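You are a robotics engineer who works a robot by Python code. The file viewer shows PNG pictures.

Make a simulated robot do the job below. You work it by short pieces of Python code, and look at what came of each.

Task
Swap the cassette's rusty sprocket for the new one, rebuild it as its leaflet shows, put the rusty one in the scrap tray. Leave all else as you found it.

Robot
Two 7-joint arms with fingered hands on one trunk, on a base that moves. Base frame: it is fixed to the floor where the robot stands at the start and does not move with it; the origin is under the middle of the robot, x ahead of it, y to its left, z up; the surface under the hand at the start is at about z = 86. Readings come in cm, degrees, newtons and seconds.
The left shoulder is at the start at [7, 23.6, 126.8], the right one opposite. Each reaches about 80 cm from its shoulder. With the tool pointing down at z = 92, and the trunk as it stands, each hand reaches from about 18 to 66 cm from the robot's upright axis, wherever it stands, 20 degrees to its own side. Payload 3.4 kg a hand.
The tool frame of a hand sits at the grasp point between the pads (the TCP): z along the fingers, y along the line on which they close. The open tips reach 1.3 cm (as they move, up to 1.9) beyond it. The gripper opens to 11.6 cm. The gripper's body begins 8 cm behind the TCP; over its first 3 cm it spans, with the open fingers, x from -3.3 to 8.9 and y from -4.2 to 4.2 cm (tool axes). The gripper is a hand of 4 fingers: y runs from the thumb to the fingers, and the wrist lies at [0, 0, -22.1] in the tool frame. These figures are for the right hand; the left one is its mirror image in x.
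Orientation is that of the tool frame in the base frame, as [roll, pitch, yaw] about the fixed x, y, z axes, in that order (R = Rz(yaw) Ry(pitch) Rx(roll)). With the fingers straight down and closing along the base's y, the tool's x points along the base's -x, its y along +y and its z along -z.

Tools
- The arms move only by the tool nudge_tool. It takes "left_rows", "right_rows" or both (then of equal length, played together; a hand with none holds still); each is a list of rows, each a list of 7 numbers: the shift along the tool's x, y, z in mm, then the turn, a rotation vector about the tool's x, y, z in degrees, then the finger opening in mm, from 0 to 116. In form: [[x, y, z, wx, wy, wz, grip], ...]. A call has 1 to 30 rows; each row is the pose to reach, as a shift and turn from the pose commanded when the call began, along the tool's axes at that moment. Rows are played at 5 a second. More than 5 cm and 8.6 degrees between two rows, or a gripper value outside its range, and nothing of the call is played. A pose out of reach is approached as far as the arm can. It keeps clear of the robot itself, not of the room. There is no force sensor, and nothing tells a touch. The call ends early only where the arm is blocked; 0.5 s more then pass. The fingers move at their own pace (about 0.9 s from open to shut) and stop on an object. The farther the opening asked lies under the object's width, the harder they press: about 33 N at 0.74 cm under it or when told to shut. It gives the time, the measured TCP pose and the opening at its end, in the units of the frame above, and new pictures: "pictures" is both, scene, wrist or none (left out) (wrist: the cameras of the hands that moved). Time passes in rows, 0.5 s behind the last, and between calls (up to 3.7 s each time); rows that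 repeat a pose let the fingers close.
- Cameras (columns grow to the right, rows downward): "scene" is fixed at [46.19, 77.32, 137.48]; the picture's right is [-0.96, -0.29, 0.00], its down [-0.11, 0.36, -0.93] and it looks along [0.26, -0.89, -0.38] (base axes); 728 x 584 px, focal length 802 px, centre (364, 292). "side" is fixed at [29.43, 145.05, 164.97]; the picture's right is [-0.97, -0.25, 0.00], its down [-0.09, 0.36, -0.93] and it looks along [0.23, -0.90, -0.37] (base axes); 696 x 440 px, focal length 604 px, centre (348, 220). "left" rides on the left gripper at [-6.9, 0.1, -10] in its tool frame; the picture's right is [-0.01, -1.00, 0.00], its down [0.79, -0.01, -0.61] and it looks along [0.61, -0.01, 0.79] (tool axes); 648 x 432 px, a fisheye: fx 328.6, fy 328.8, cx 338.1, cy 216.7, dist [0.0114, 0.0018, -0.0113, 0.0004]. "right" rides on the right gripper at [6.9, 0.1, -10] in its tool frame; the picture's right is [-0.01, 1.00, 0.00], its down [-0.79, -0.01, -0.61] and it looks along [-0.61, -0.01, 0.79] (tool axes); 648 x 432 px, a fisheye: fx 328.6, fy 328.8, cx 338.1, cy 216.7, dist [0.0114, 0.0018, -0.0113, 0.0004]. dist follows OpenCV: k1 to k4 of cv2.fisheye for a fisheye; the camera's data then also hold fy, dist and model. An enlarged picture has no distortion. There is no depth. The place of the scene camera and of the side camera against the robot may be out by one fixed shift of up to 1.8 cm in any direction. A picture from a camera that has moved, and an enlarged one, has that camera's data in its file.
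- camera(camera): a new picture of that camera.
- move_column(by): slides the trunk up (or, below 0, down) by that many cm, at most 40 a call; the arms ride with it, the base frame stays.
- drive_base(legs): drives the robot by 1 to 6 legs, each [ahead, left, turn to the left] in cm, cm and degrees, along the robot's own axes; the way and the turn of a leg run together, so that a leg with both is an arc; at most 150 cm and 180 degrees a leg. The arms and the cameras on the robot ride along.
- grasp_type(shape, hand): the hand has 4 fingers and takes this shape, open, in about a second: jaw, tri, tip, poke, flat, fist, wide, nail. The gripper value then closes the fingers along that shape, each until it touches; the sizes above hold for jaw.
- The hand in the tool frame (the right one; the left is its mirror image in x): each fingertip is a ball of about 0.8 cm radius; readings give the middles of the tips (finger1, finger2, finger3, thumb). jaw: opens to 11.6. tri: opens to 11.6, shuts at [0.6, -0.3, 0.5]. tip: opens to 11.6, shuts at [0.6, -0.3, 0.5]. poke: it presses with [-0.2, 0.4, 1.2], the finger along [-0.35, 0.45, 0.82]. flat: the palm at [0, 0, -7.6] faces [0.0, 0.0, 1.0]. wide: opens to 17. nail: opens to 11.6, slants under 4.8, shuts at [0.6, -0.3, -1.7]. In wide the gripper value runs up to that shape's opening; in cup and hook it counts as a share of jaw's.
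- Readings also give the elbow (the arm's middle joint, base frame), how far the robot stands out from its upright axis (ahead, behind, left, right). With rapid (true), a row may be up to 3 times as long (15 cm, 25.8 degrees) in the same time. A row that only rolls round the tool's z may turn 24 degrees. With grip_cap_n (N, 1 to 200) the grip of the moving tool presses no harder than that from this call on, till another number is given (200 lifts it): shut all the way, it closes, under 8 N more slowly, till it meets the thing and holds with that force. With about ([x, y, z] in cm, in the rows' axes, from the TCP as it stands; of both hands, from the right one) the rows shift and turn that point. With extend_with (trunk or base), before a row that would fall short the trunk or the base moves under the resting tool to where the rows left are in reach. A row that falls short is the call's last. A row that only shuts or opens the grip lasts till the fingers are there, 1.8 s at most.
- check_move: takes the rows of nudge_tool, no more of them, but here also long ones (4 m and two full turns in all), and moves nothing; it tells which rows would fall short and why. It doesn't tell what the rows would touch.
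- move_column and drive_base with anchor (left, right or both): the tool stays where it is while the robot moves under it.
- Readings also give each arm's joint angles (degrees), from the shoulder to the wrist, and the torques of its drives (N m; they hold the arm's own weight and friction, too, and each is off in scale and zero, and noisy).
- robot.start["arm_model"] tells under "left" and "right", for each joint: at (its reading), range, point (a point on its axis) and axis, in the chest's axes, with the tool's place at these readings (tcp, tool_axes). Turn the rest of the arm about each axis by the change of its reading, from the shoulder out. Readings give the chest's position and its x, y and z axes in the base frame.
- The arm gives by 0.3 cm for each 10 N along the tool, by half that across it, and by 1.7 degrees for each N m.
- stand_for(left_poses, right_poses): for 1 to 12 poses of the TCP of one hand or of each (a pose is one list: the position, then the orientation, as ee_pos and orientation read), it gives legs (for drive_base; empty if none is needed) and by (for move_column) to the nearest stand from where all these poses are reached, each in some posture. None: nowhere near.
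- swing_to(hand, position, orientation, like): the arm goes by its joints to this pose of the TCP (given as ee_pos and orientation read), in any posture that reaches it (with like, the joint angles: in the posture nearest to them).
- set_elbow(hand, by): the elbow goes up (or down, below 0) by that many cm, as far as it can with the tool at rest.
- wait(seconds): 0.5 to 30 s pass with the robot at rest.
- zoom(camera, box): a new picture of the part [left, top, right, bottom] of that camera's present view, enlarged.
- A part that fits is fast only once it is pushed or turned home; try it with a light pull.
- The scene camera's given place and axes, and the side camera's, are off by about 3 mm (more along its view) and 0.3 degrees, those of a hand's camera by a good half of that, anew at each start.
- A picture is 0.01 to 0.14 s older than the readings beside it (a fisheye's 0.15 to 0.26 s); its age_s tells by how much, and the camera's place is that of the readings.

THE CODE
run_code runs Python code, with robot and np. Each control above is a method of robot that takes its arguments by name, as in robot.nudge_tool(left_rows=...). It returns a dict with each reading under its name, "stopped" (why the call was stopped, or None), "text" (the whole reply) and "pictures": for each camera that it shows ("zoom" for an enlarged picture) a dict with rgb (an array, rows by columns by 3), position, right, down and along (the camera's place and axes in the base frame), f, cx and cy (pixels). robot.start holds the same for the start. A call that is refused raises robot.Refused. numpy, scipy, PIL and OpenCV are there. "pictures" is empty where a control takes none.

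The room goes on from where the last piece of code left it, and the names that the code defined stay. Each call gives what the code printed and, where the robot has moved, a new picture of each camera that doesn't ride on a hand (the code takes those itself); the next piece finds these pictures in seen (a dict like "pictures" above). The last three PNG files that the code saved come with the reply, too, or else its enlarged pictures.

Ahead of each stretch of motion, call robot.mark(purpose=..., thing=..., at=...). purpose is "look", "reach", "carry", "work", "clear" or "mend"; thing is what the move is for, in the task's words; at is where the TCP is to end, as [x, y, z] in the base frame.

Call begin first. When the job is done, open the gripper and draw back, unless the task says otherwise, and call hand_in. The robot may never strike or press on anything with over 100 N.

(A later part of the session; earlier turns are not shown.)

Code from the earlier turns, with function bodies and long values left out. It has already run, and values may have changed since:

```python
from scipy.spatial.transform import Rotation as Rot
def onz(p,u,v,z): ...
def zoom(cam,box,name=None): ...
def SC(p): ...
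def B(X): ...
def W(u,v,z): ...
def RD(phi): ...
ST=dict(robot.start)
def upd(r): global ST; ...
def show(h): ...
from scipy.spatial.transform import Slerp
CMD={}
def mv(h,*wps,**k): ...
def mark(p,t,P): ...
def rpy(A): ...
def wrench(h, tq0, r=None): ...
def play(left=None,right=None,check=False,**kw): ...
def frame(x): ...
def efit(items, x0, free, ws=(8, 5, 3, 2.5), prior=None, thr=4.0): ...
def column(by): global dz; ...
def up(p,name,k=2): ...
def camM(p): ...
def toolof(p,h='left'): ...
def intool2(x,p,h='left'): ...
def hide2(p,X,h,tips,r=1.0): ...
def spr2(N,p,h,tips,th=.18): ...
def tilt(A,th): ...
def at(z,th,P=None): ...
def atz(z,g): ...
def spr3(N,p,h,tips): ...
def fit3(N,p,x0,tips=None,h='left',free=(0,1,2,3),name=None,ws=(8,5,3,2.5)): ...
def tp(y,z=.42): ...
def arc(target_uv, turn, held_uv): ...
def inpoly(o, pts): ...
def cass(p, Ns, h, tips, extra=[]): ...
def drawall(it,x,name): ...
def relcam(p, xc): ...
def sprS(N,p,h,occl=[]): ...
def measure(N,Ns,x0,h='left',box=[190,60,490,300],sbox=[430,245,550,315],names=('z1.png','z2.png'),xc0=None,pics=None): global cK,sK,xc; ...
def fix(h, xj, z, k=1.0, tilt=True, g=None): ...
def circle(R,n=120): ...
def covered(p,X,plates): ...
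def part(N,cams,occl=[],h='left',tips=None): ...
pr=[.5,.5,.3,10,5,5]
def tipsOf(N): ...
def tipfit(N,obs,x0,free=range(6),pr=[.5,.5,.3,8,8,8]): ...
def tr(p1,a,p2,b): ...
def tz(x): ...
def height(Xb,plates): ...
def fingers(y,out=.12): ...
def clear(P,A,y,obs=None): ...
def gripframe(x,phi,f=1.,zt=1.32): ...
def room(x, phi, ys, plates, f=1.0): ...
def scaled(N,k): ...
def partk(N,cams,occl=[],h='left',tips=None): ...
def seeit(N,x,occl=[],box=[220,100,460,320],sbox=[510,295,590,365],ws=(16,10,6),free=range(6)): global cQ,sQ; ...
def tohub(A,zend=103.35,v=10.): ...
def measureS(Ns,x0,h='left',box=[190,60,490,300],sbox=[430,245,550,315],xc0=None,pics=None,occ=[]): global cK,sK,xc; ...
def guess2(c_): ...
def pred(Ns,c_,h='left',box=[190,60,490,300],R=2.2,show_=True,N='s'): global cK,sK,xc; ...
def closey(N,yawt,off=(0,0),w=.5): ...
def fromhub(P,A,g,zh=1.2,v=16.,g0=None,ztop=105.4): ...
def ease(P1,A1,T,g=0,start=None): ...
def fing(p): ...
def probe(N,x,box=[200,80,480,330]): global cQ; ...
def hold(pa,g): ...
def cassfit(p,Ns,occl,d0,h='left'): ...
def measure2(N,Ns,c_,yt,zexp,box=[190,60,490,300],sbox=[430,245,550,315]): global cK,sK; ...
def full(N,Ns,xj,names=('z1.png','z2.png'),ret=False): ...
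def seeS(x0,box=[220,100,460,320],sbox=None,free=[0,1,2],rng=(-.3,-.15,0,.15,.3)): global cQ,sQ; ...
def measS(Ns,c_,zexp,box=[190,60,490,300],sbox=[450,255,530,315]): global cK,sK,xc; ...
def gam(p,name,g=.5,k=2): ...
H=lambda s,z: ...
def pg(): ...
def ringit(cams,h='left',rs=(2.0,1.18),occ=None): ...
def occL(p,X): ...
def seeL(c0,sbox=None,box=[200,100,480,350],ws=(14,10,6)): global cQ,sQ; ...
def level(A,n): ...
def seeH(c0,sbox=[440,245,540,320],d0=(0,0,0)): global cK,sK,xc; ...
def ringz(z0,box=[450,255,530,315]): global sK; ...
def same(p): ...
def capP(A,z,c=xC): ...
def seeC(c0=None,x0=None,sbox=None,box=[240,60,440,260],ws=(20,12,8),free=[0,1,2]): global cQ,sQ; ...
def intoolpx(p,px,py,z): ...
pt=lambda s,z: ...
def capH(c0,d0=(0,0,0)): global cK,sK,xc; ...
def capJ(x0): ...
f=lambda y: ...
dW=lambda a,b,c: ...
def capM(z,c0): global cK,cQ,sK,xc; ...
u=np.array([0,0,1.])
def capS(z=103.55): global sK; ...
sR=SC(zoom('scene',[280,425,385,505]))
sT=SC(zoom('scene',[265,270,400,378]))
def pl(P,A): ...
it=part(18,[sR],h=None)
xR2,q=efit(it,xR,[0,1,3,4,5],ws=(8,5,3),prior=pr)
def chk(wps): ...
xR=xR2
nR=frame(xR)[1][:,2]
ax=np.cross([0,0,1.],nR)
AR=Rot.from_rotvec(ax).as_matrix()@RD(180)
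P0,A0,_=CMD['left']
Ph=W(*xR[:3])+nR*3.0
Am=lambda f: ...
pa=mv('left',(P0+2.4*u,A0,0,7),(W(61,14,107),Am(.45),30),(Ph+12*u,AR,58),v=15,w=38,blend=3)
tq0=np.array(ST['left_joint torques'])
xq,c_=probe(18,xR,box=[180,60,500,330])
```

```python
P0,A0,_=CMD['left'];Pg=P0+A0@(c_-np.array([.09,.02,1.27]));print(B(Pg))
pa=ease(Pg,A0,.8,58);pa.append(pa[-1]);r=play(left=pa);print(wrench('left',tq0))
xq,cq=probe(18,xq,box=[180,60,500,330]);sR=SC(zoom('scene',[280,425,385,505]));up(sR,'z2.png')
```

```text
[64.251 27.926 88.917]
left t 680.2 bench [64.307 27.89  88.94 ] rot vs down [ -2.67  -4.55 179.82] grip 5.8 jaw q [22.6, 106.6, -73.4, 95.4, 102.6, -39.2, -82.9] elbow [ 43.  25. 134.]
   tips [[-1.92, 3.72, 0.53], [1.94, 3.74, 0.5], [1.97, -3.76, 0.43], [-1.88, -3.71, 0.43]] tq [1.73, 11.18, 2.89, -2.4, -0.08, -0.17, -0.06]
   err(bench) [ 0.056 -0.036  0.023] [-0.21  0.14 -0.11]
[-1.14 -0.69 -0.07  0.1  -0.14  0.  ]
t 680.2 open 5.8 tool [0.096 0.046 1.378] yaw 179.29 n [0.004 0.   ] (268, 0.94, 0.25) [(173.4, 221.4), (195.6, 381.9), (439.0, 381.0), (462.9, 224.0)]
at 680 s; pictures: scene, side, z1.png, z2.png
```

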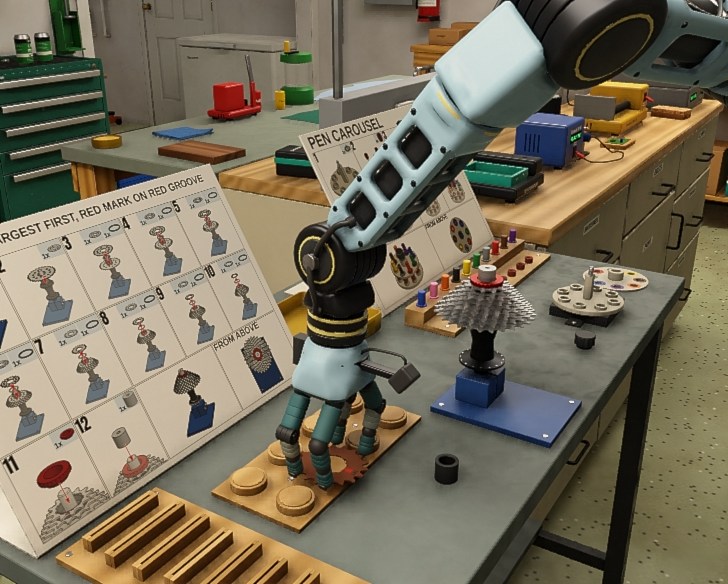

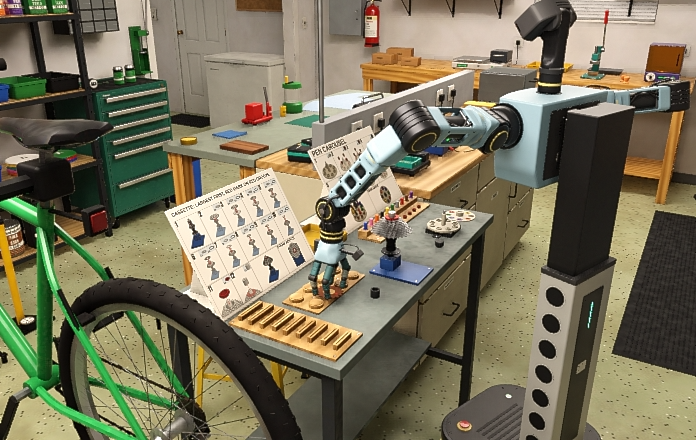

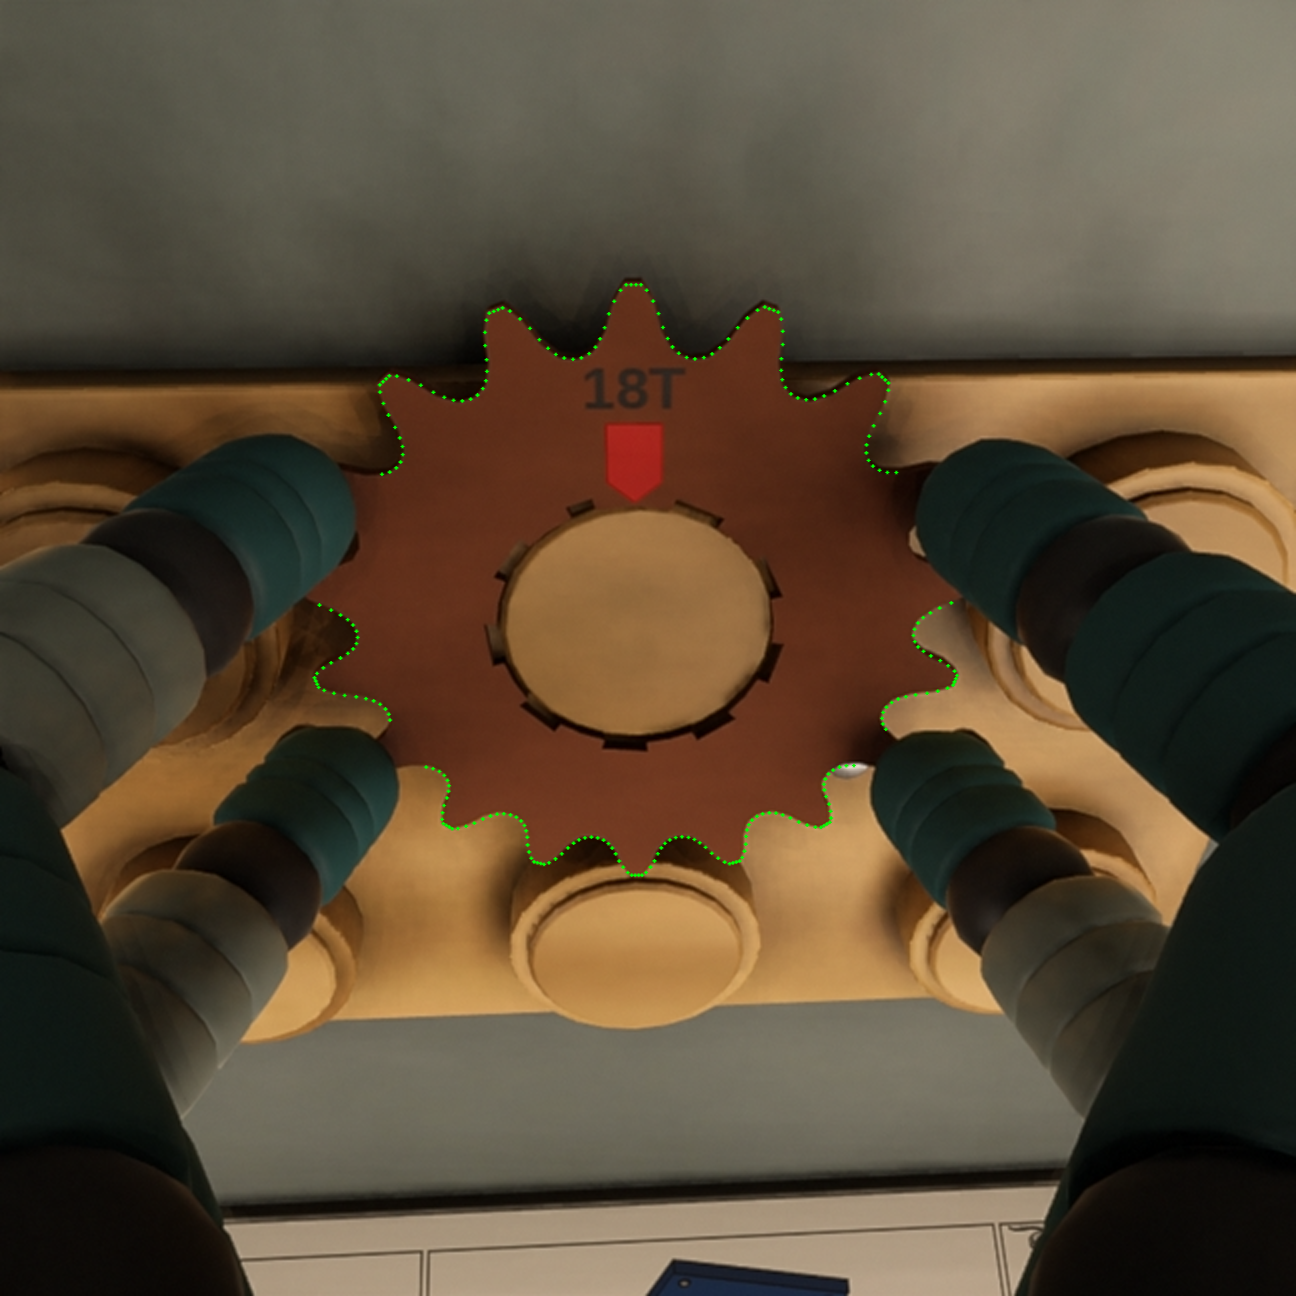

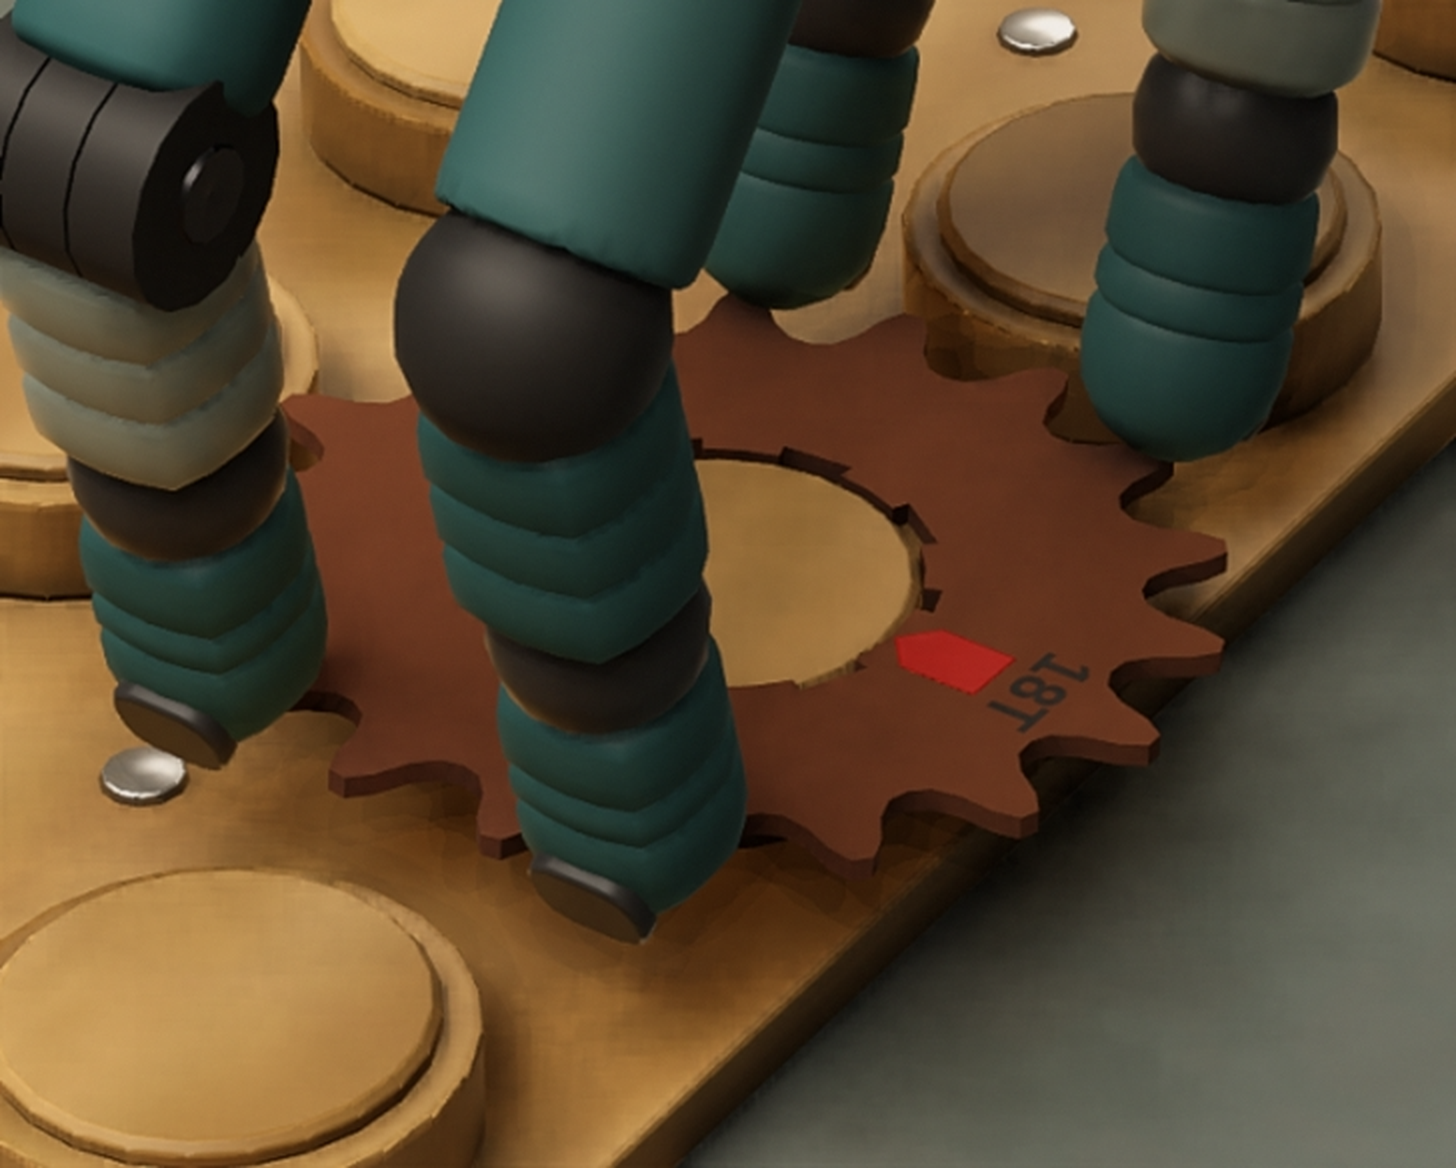

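```python
P0,A0,_=CMD['left'];P1=P0+A0@np.array([0,.03,.17])
r=play(left=[[P1,A0,58.],[P1,A0,58.],[P1,A0,54.],[P1,A0,51.],[P1,A0,51.],[P1,A0,51.]],grip_cap_n=30);print(wrench('left',tq0))
BX=[180,60,500,330];xq,cq=probe(18,xq,box=BX)
P2=P1+.9*u;mark('carry','rusty sprocket',P2);r=play(left=ease(P2,A0,1.0,51))
def pg():
    x=np.array(xq);x[:3]=guess2(cq);return probe(18,x,box=BX)
xq,cq=pg()
upd(robot.wait(seconds=1.0));xq,cq=pg()
upd(robot.wait(seconds=1.0));xq,cq=pg();sR=SC(zoom('scene',[280,425,385,505]));up(sR,'z2.png')
```

```text
left t 681.9 bench [64.312 27.871 88.99 ] rot vs down [ -2.83  -4.7  179.81] grip 5.02 jaw q [22.6, 106.5, -73.2, 95.3, 102.4, -39.3, -82.8] elbow [ 43.  25. 134.]
   tips [[-1.89, 3.33, 0.36], [1.93, 3.31, 0.39], [1.88, -3.4, 0.52], [-1.86, -3.43, 0.48]] tq [0.53, 10.03, 2.31, -2.0, -0.12, -0.04, 0.07]
   err(bench) [ 0.056 -0.034  0.244] [-0.14  0.01 -0.11]
[-0.85 -0.41 -4.62  0.22 -0.17  0.11]
t 681.9 open 5.02 tool [0.069 0.004 1.38 ] yaw 179.25 n [-0.001 -0.01 ] (228, 0.95, 0.26) [(191.8, 221.8), (210.5, 384.0), (424.8, 381.7), (446.9, 221.3)]
left t 683.3 bench [64.282 27.831 89.51 ] rot vs down [ -2.52  -4.55 179.82] grip 5.06 jaw q [22.8, 107.7, -73.1, 96.2, 102.9, -39.7, -83.0] elbow [ 43.  25. 134.]
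   tips [[-1.9, 3.44, 0.55], [1.87, 3.38, 0.44], [1.88, -3.4, 0.52], [-1.91, -3.36, 0.53]] tq [2.22, 12.0, 3.92, -2.29, -0.17, -0.06, 0.04]
   err(bench) [ 0.026 -0.074 -0.136] [-0.18  0.23 -0.11]
t 683.3 open 5.06 tool [0.081 0.08  1.89 ] yaw 179.66 n [0.003 0.001] (256, 0.96, 0.25) [(186.8, 220.4), (207.2, 380.6), (424.8, 379.6), (446.5, 223.6)]
t 684.3 open 5.06 tool [0.12  0.074 1.943] yaw 179.70 n [0.003 0.001] (260, 0.93, 0.26) [(186.8, 219.9), (207.2, 380.2), (424.6, 379.7), (445.8, 223.2)]
t 685.3 open 5.06 tool [0.118 0.074 1.944] yaw 179.70 n [0.003 0.001] (261, 0.95, 0.25) [(186.8, 220.2), (207.2, 380.2), (424.6, 378.9), (445.8, 223.2)]
at 685 s; pictures: scene, side, z1.png, z2.png
```

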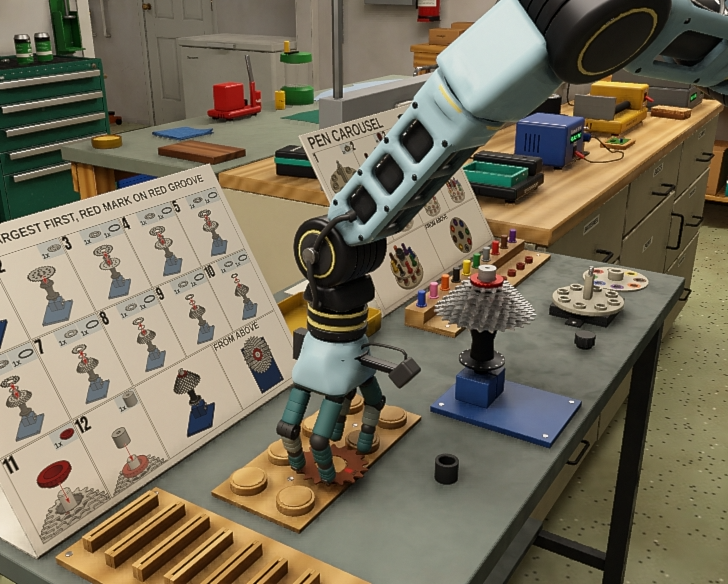

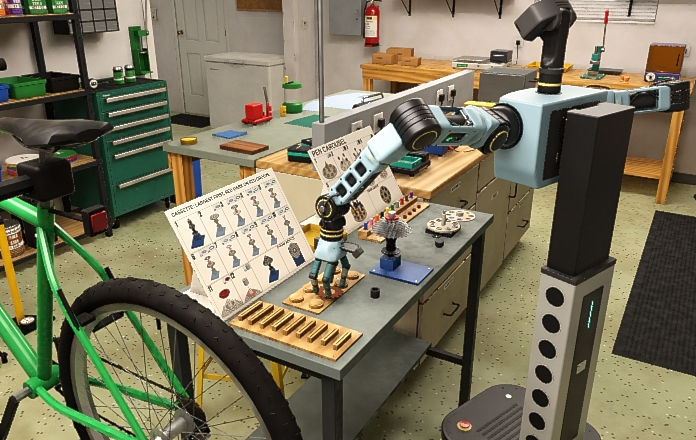

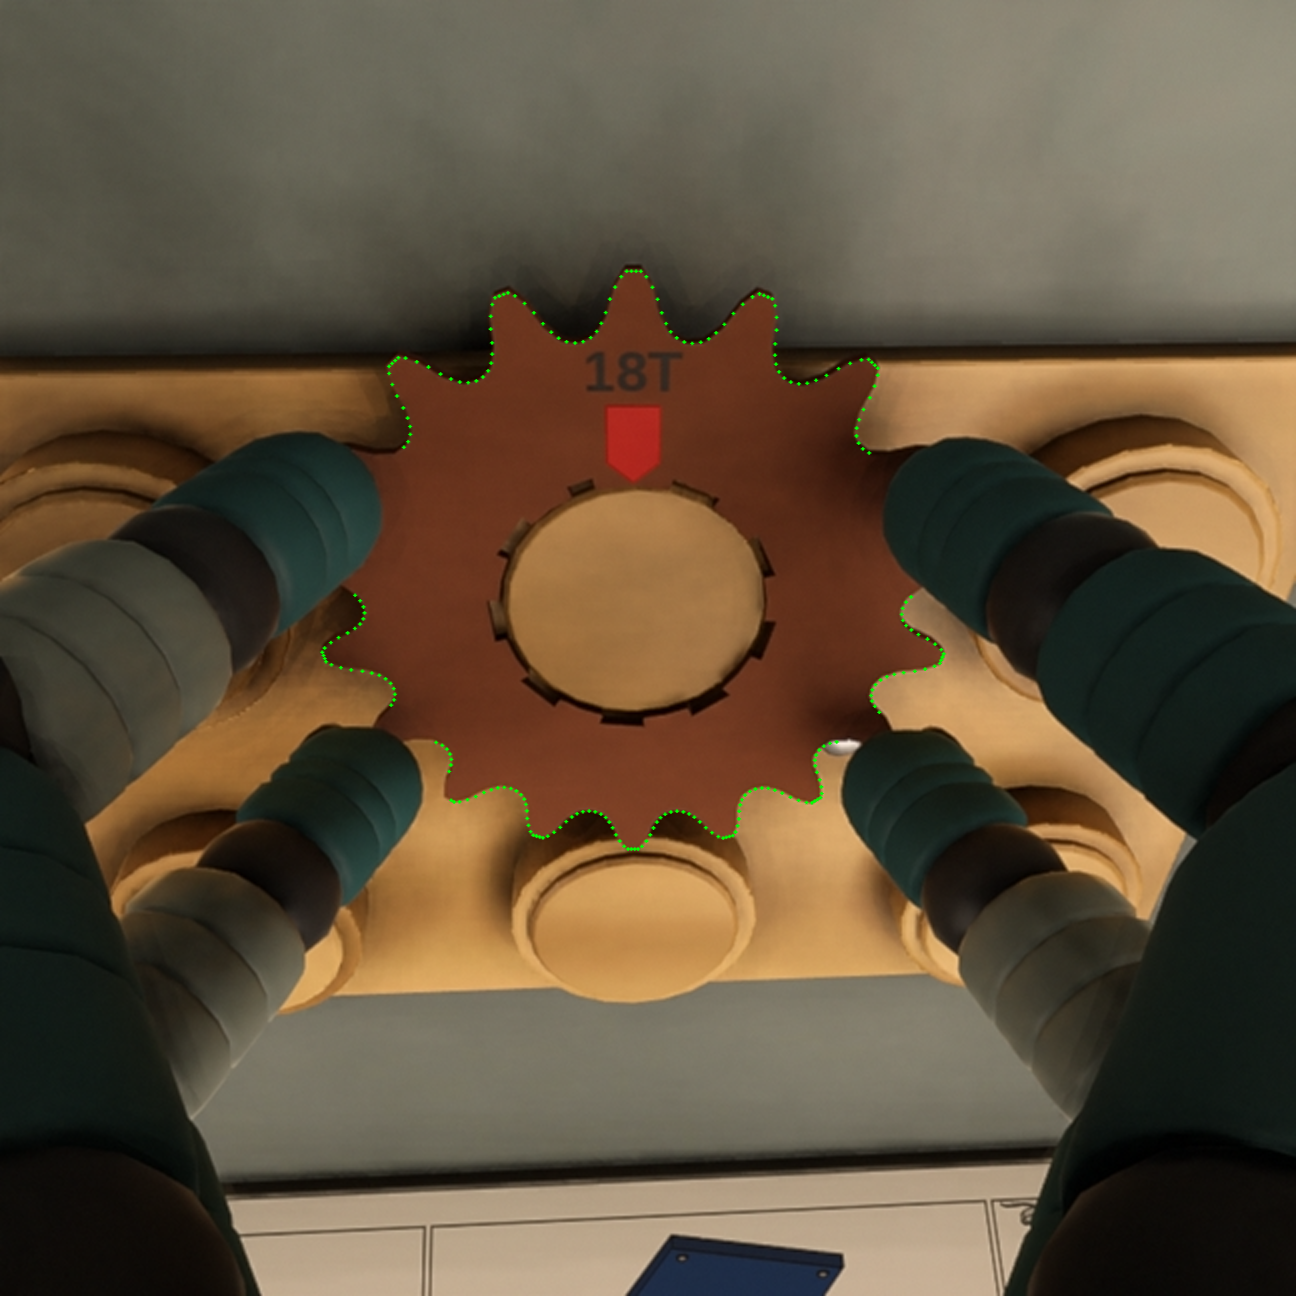

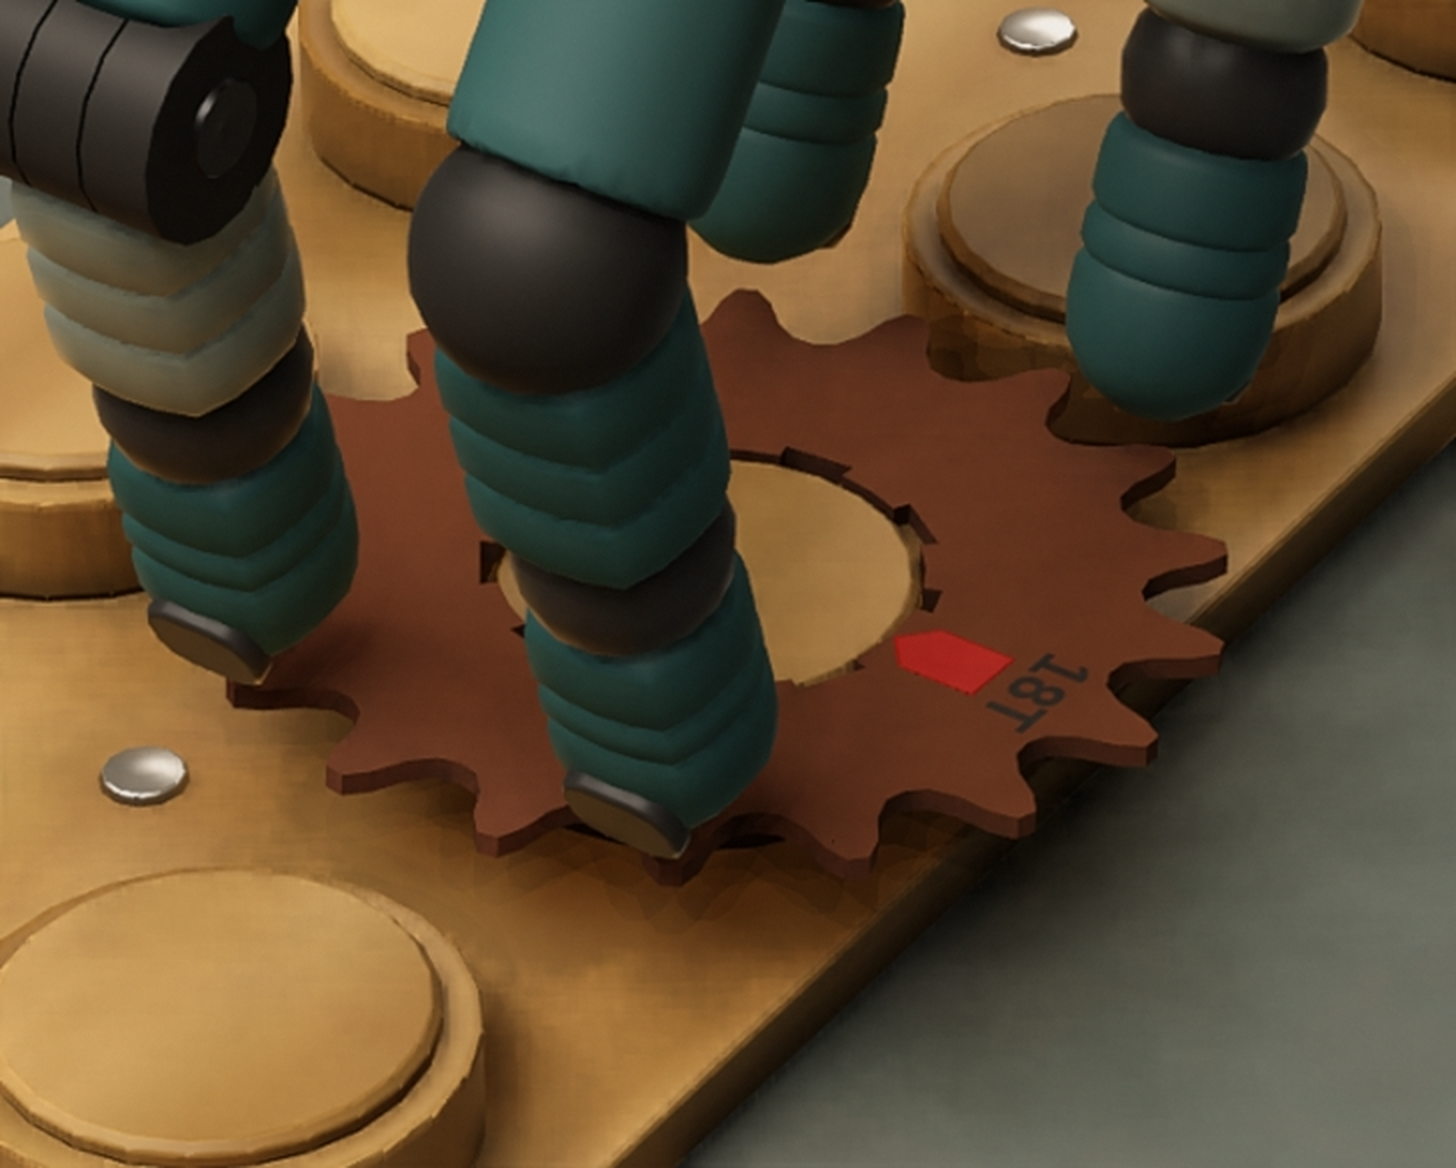

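```python
P0,A0,_=CMD['left'];Pg=P0+A0@(cq-np.array([.08,.02,1.0]));print(B(Pg))
mark('mend','rusty sprocket',Pg)
pa=[[P0,A0,58.]]+ease(Pg,A0,.6,58)+[[Pg,A0,58.],[Pg,A0,54.],[Pg,A0,51.],[Pg,A0,48.],[Pg,A0,48.],[Pg,A0,48.]]
r=play(left=pa);print(wrench('left',tq0))
x=np.array(xq);x[:3]=guess2([.08,.02,1.35]);xq,cq=probe(18,x,box=BX);sR=SC(zoom('scene',[280,425,385,505]));up(sR,'z2.png')
```

```text
[64.324 27.904 88.701]
left t 688.2 bench [64.379 27.931 88.88 ] rot vs down [ -2.83  -4.7  179.81] grip 5.06 jaw q [22.6, 106.3, -73.2, 95.1, 102.4, -39.3, -82.7] elbow [ 43.  25. 134.]
   tips [[-1.9, 3.28, 0.41], [1.81, 3.19, 0.38], [1.88, -3.3, 0.33], [-1.92, -3.34, 0.31]] tq [0.74, 9.42, 2.41, -1.83, -0.06, -0.16, -0.02]
   err(bench) [0.055 0.027 0.179] [-0.14  0.01 -0.11]
[-0.52 -1.01 -4.66  0.17 -0.07  0.03]
t 688.2 open 5.06 tool [ 0.015 -0.02   1.33 ] yaw 179.50 n [ 0.001 -0.004] (222, 0.95, 0.26) [(192.6, 222.6), (216.6, 382.5), (424.8, 382.6), (447.6, 221.6)]
at 688 s; pictures: scene, side, z1.png, z2.png
```

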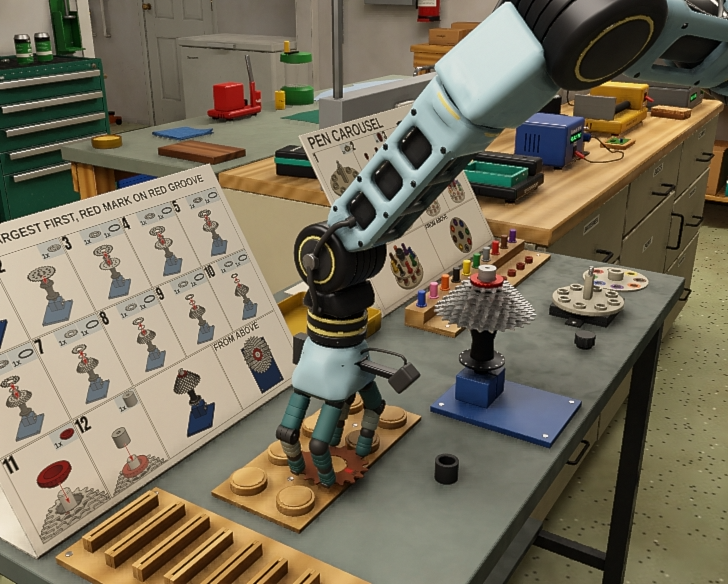

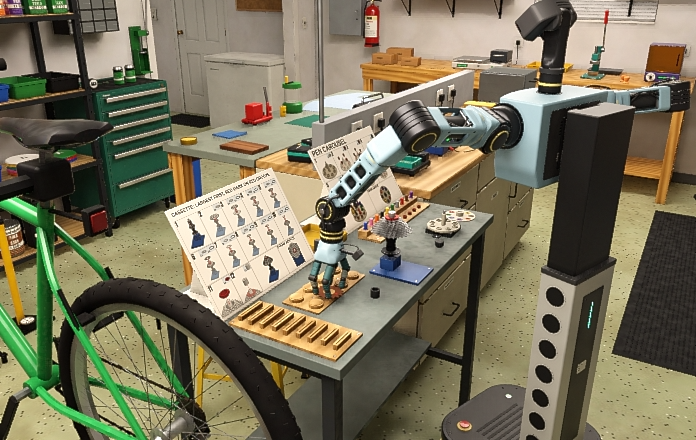

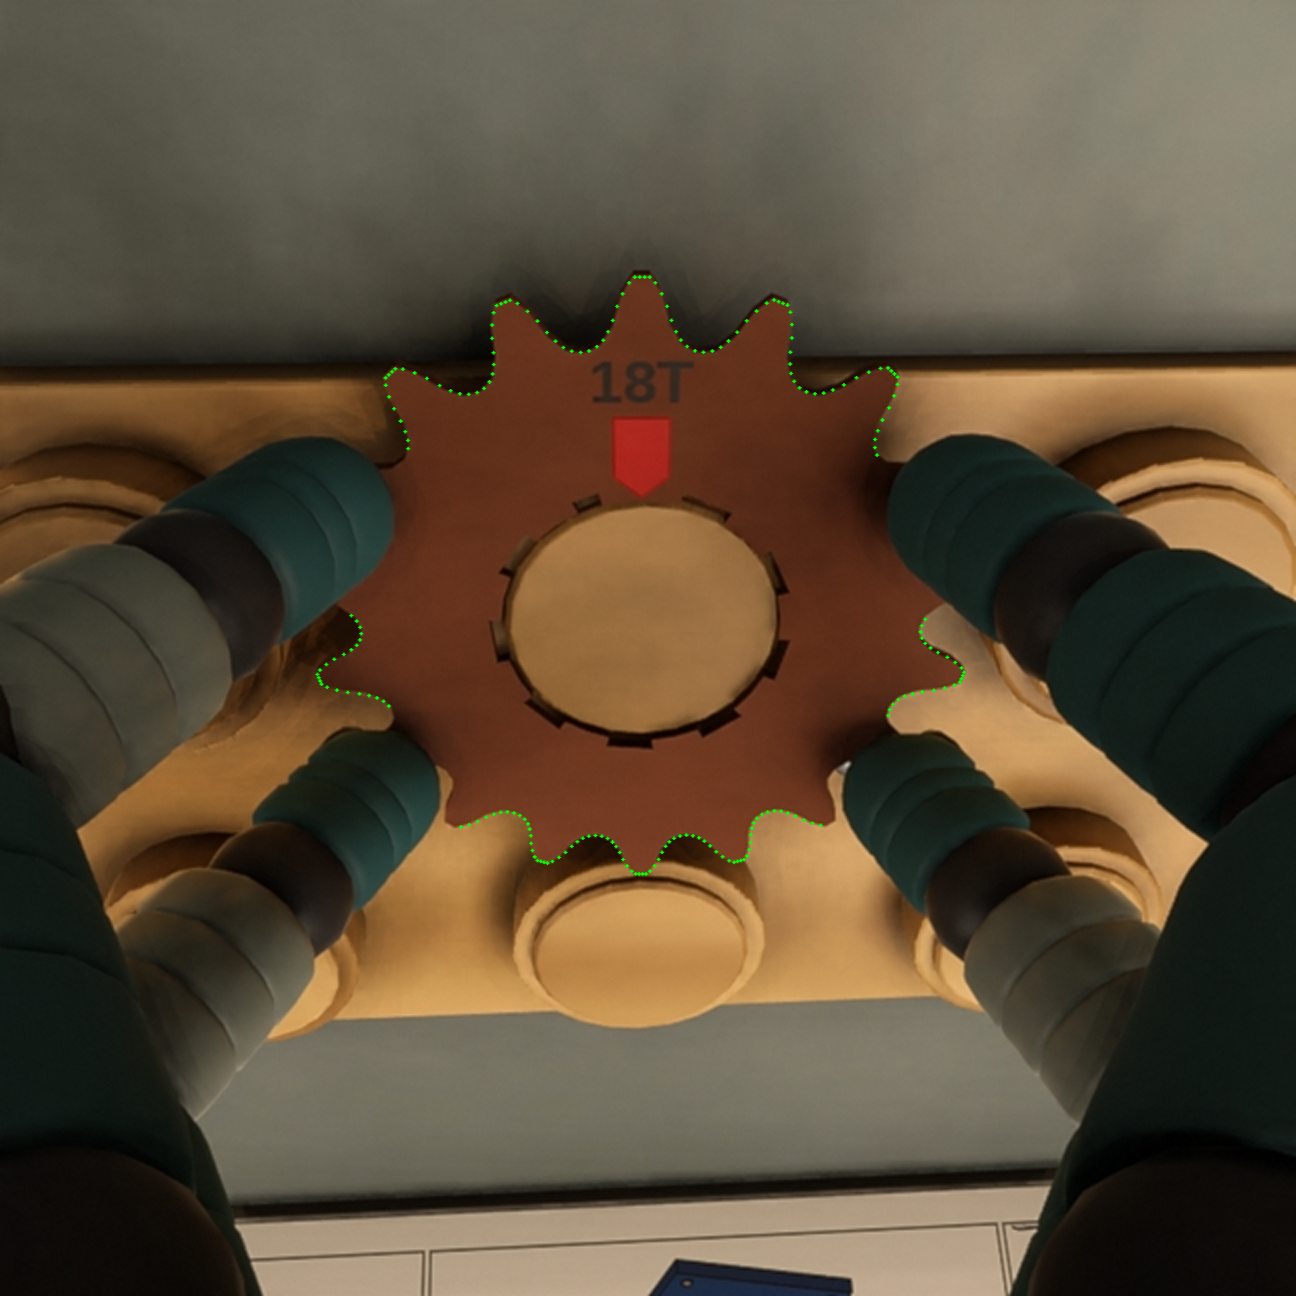

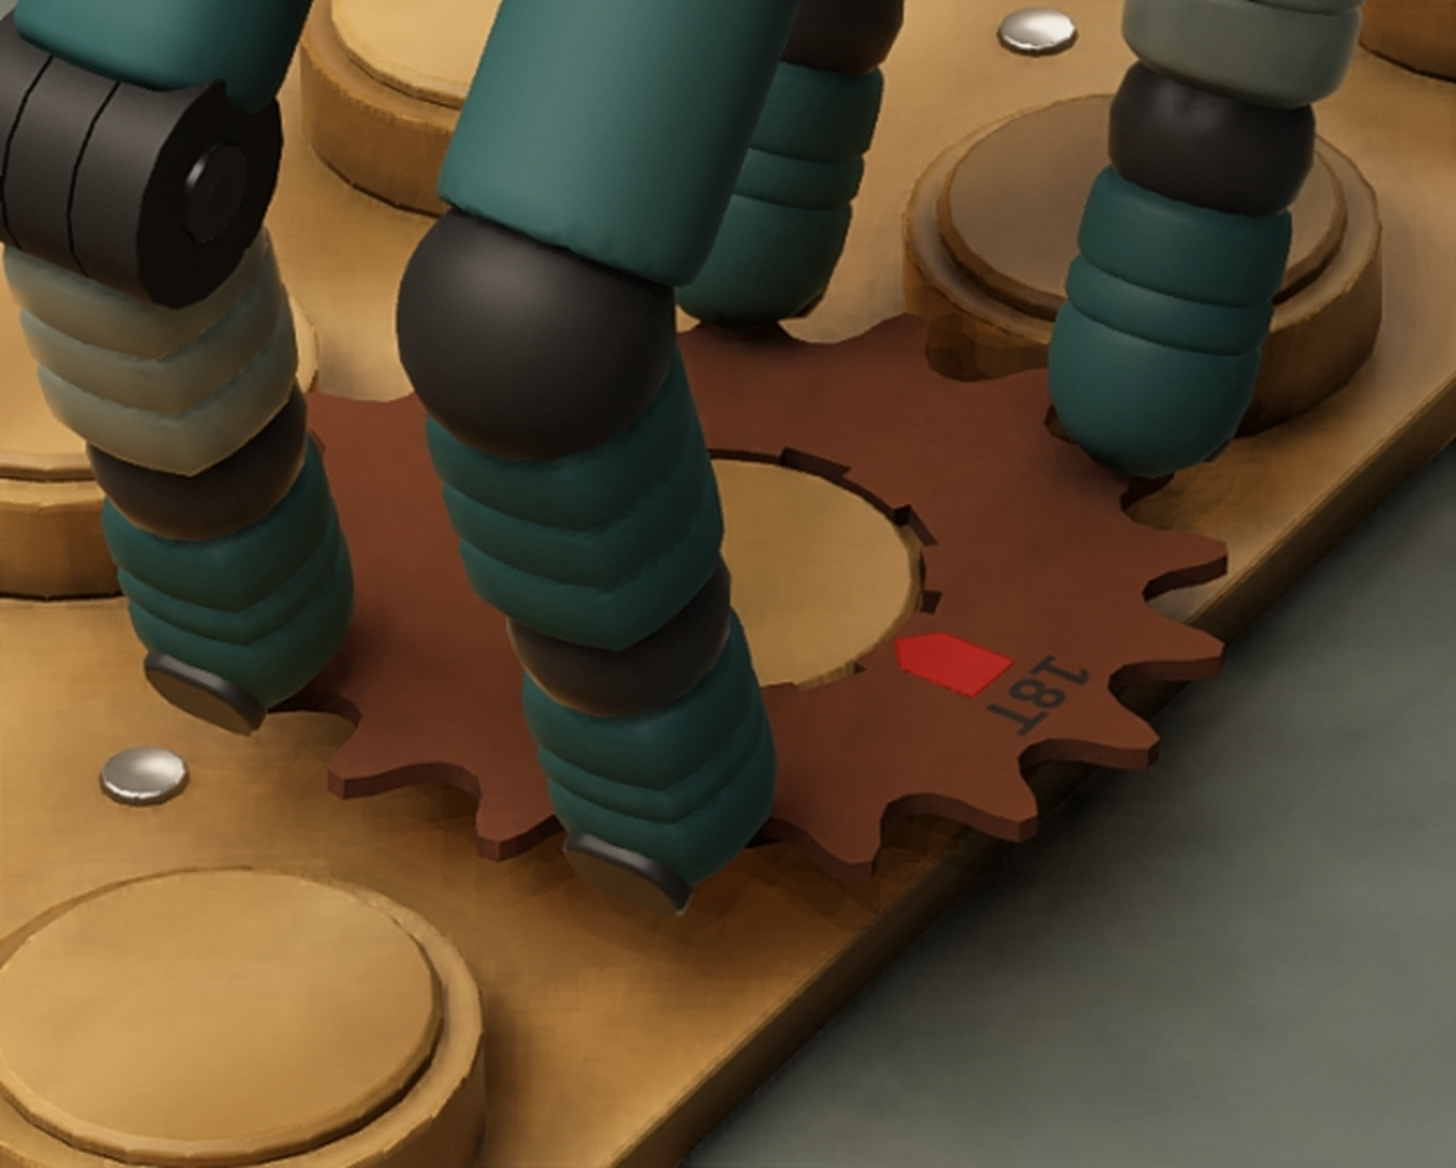

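```python
P0,A0,_=CMD['left'];P2=P0+1.1*u;mark('carry','rusty sprocket',P2);r=play(left=ease(P2,A0,1.0,48))
xq,cq=pg()
if cq[2]<1.5:
    upd(robot.wait(seconds=1.0));xq,cq=pg()
    upd(robot.wait(seconds=1.0));xq,cq=pg()
sR=SC(zoom('scene',[280,425,385,505]));up(sR,'z2.png')
```

```text
left t 689.8 bench [64.275 28.006 89.65 ] rot vs down [ -2.83  -4.55 179.82] grip 5.1 jaw q [23.0, 107.8, -73.0, 96.1, 103.2, -40.0, -83.3] elbow [ 43.  25. 134.]
   tips [[-1.9, 3.28, 0.41], [1.81, 3.19, 0.38], [1.88, -3.3, 0.33], [-1.86, -3.35, 0.4]] tq [2.15, 12.13, 3.83, -2.56, -0.19, -0.17, -0.03]
   err(bench) [-0.049  0.102 -0.151] [-0.24  0.04 -0.11]
t 689.8 open 5.1 tool [0.024 0.017 1.352] yaw 179.56 n [ 0.001 -0.004] (212, 0.93, 0.35) [(191.5, 221.8), (216.7, 382.3), (423.4, 381.6), (446.2, 222.2)]
t 690.8 open 5.07 tool [0.022 0.026 1.347] yaw 179.57 n [ 0.003 -0.003] (211, 0.92, 0.33) [(191.2, 222.0), (216.7, 381.6), (423.2, 381.7), (446.2, 222.5)]
t 691.8 open 5.07 tool [0.022 0.027 1.345] yaw 179.59 n [ 0.004 -0.003] (210, 0.92, 0.32) [(191.3, 221.7), (216.8, 381.9), (423.0, 381.4), (446.7, 222.6)]
at 692 s; pictures: scene, side, z1.png, z2.png
```

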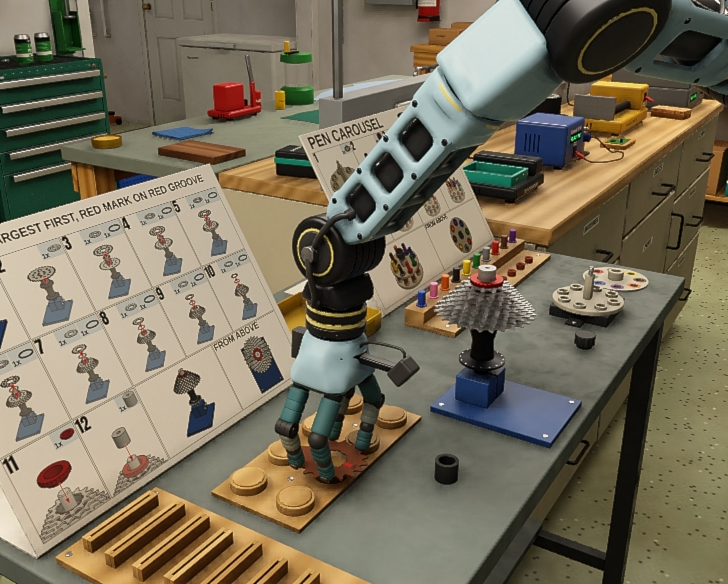

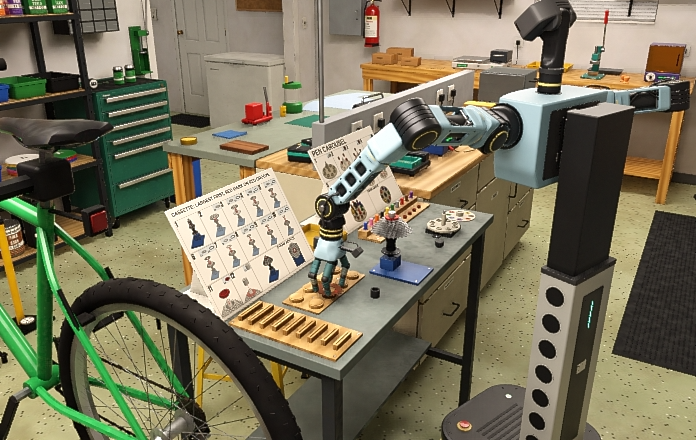

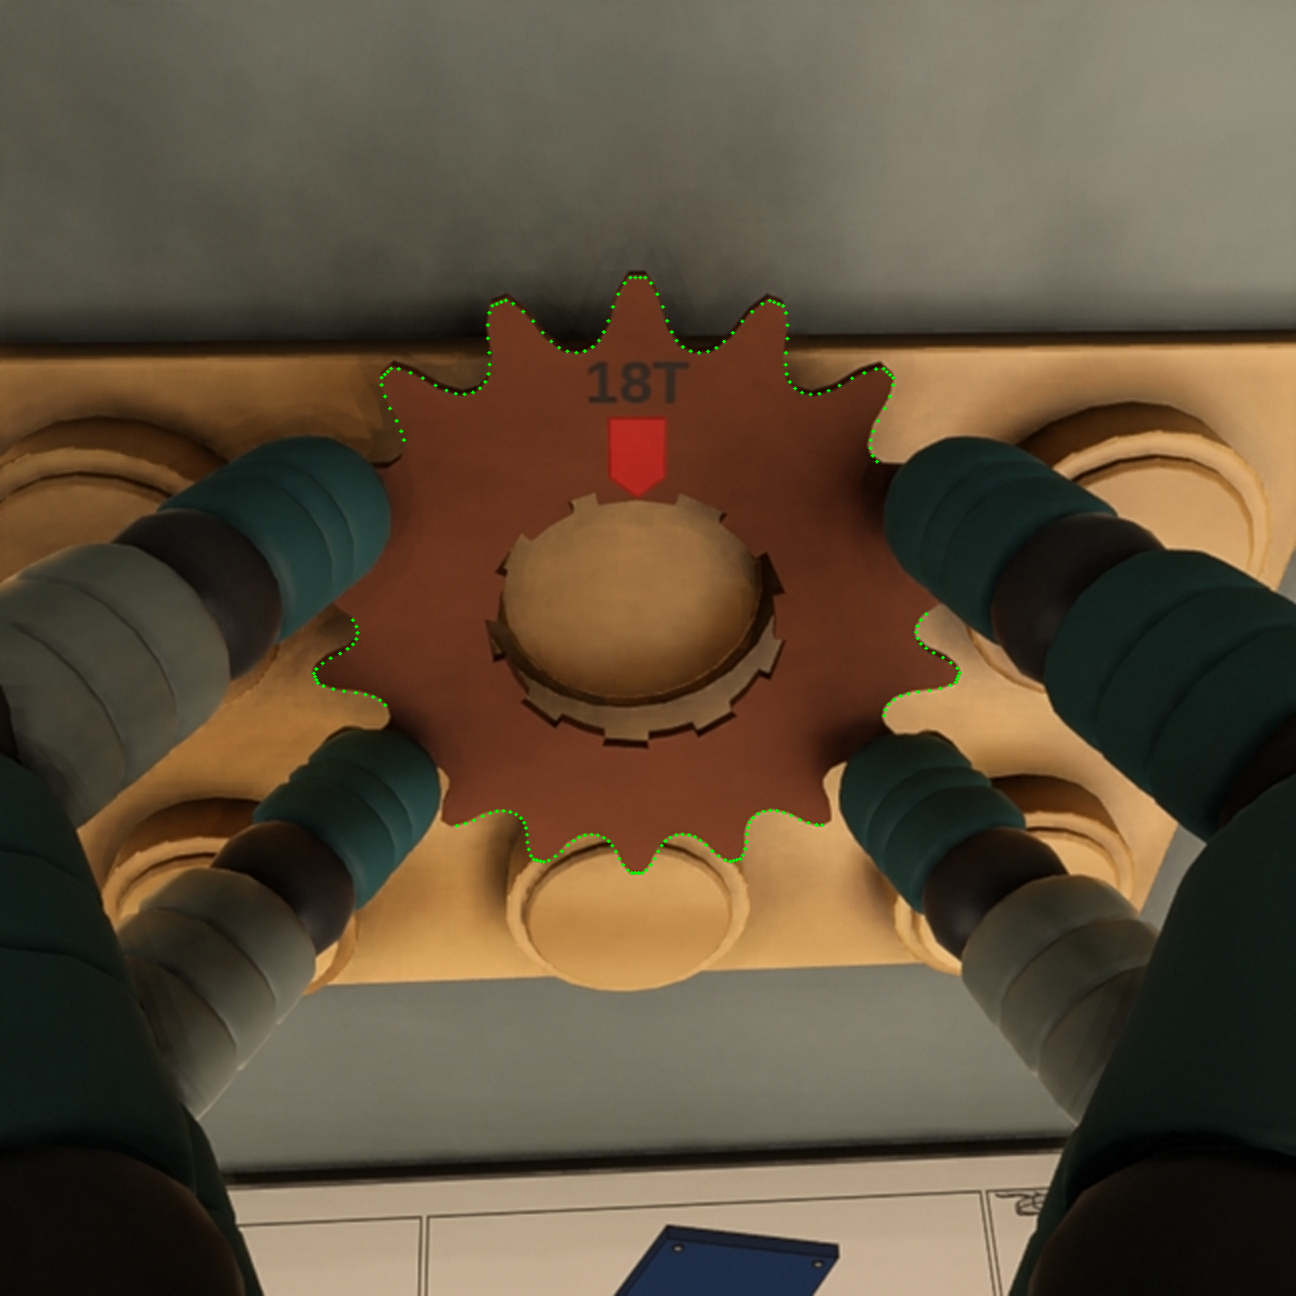

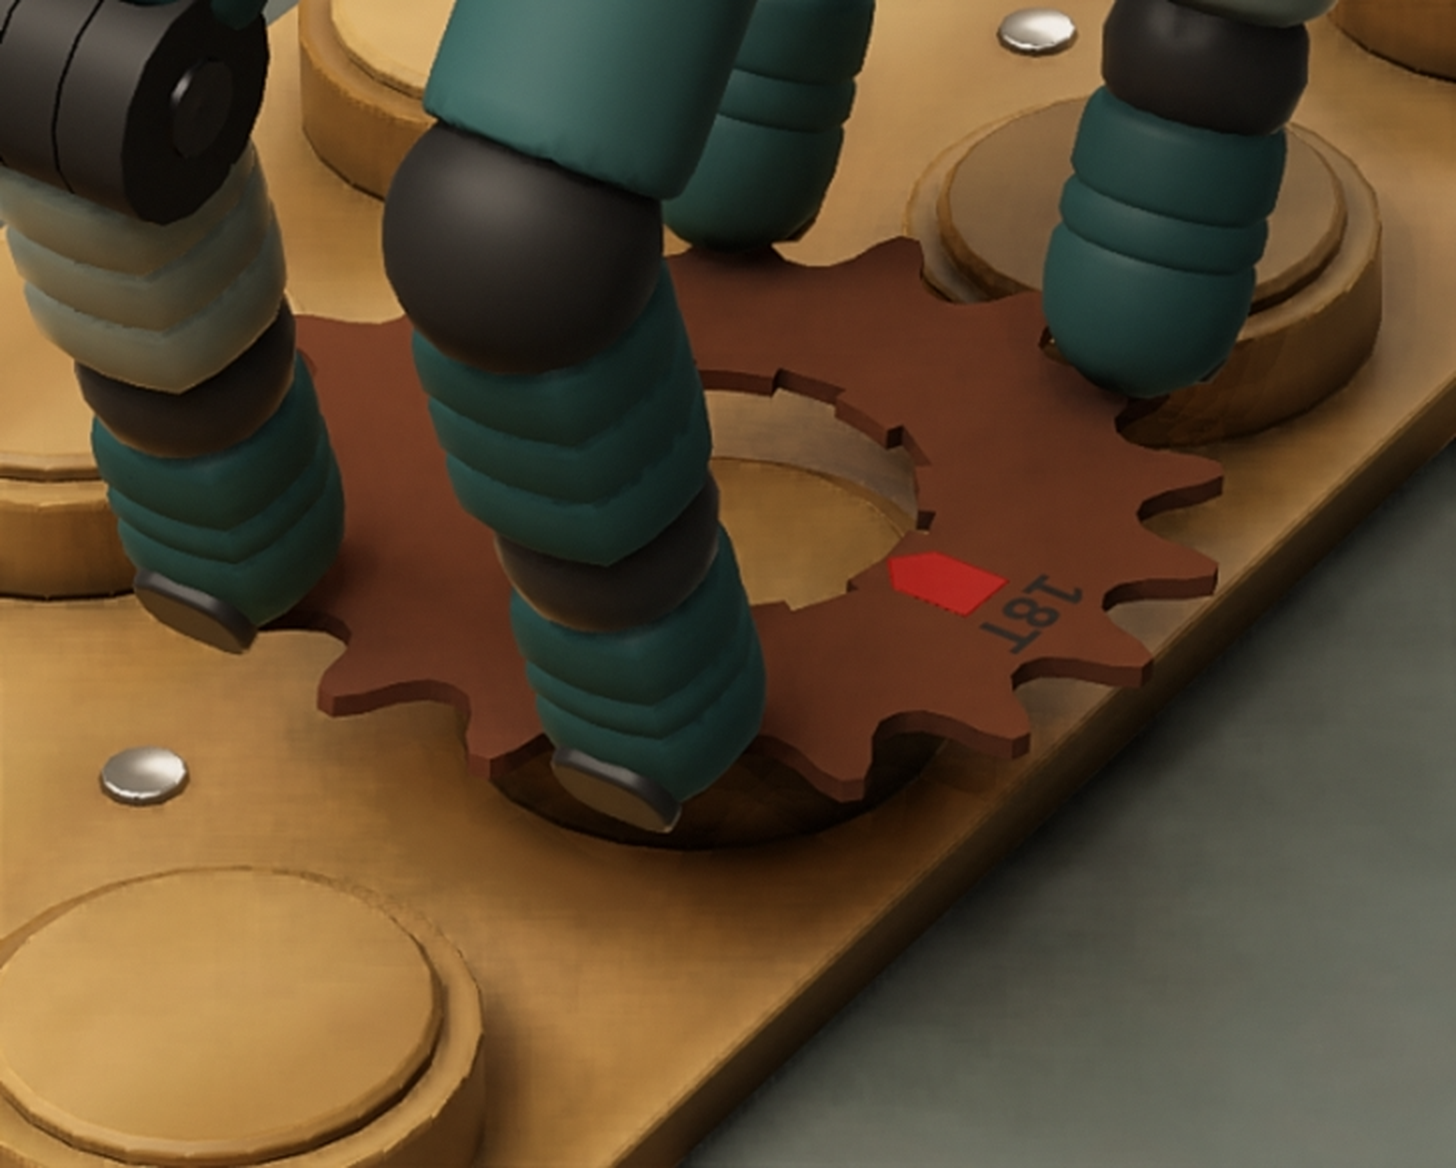

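```python
P0,A0,_=CMD['left'];A=RD(180);Am=lambda f:Slerp([0,1],Rot.from_matrix([A0,A]))(f).as_matrix()
pa=hold(mv('left',(W(65.2,26.7,91.3),Am(.2),0,6),(W(73,15.5,91.6),A,0),(W(75.3,5.5,91.7),A,0),(W(79,1.1,91.7),A,0),(W(85.9,.45,91.5),A,0),v=8.6,w=30,blend=4),48)
print(len(pa),play(left=pa,check=True)[:40])
mark('carry','rusty sprocket',W(85.9,.45,87.6));r=play(left=pa);tq0=np.array(ST['left_joint torques'])
xq[4:6]=0;xq,cq=pg();p=robot.camera(camera='left')['pictures']['left'];up(p,'z3.png')
sT=SC(zoom('scene',[245,230,420,378]));up(sT,'z2.png')
```

```text
27 every row is in reach
left fingertips at
left t 697.7 bench [85.87   0.311 91.35 ] rot vs down [ -0.16   0.31 179.95] grip 5.01 jaw q [53.2, 47.6, -53.8, 60.0, 65.9, -84.0, -64.3] elbow [ 58.  12. 118.]
   tips [[-1.86, 3.31, 0.53], [1.92, 3.18, 0.52], [1.81, -3.38, 0.52], [-1.86, -3.35, 0.4]] tq [12.05, 4.79, 4.03, 0.54, -0.18, -0.12, 0.05]
   err(bench) [-0.03  -0.139 -0.15 ] [-0.22 -0.04 -0.05]
t 697.7 open 5.01 tool [-0.01   0.029  1.398] yaw 179.57 n [-0.011 -0.004] (206, 0.98, 0.25) [(191.8, 223.7), (217.8, 377.6), (422.4, 377.2), (444.6, 226.0)]
at 698 s; pictures: scene, side, z1.png, z3.png, z2.png
```

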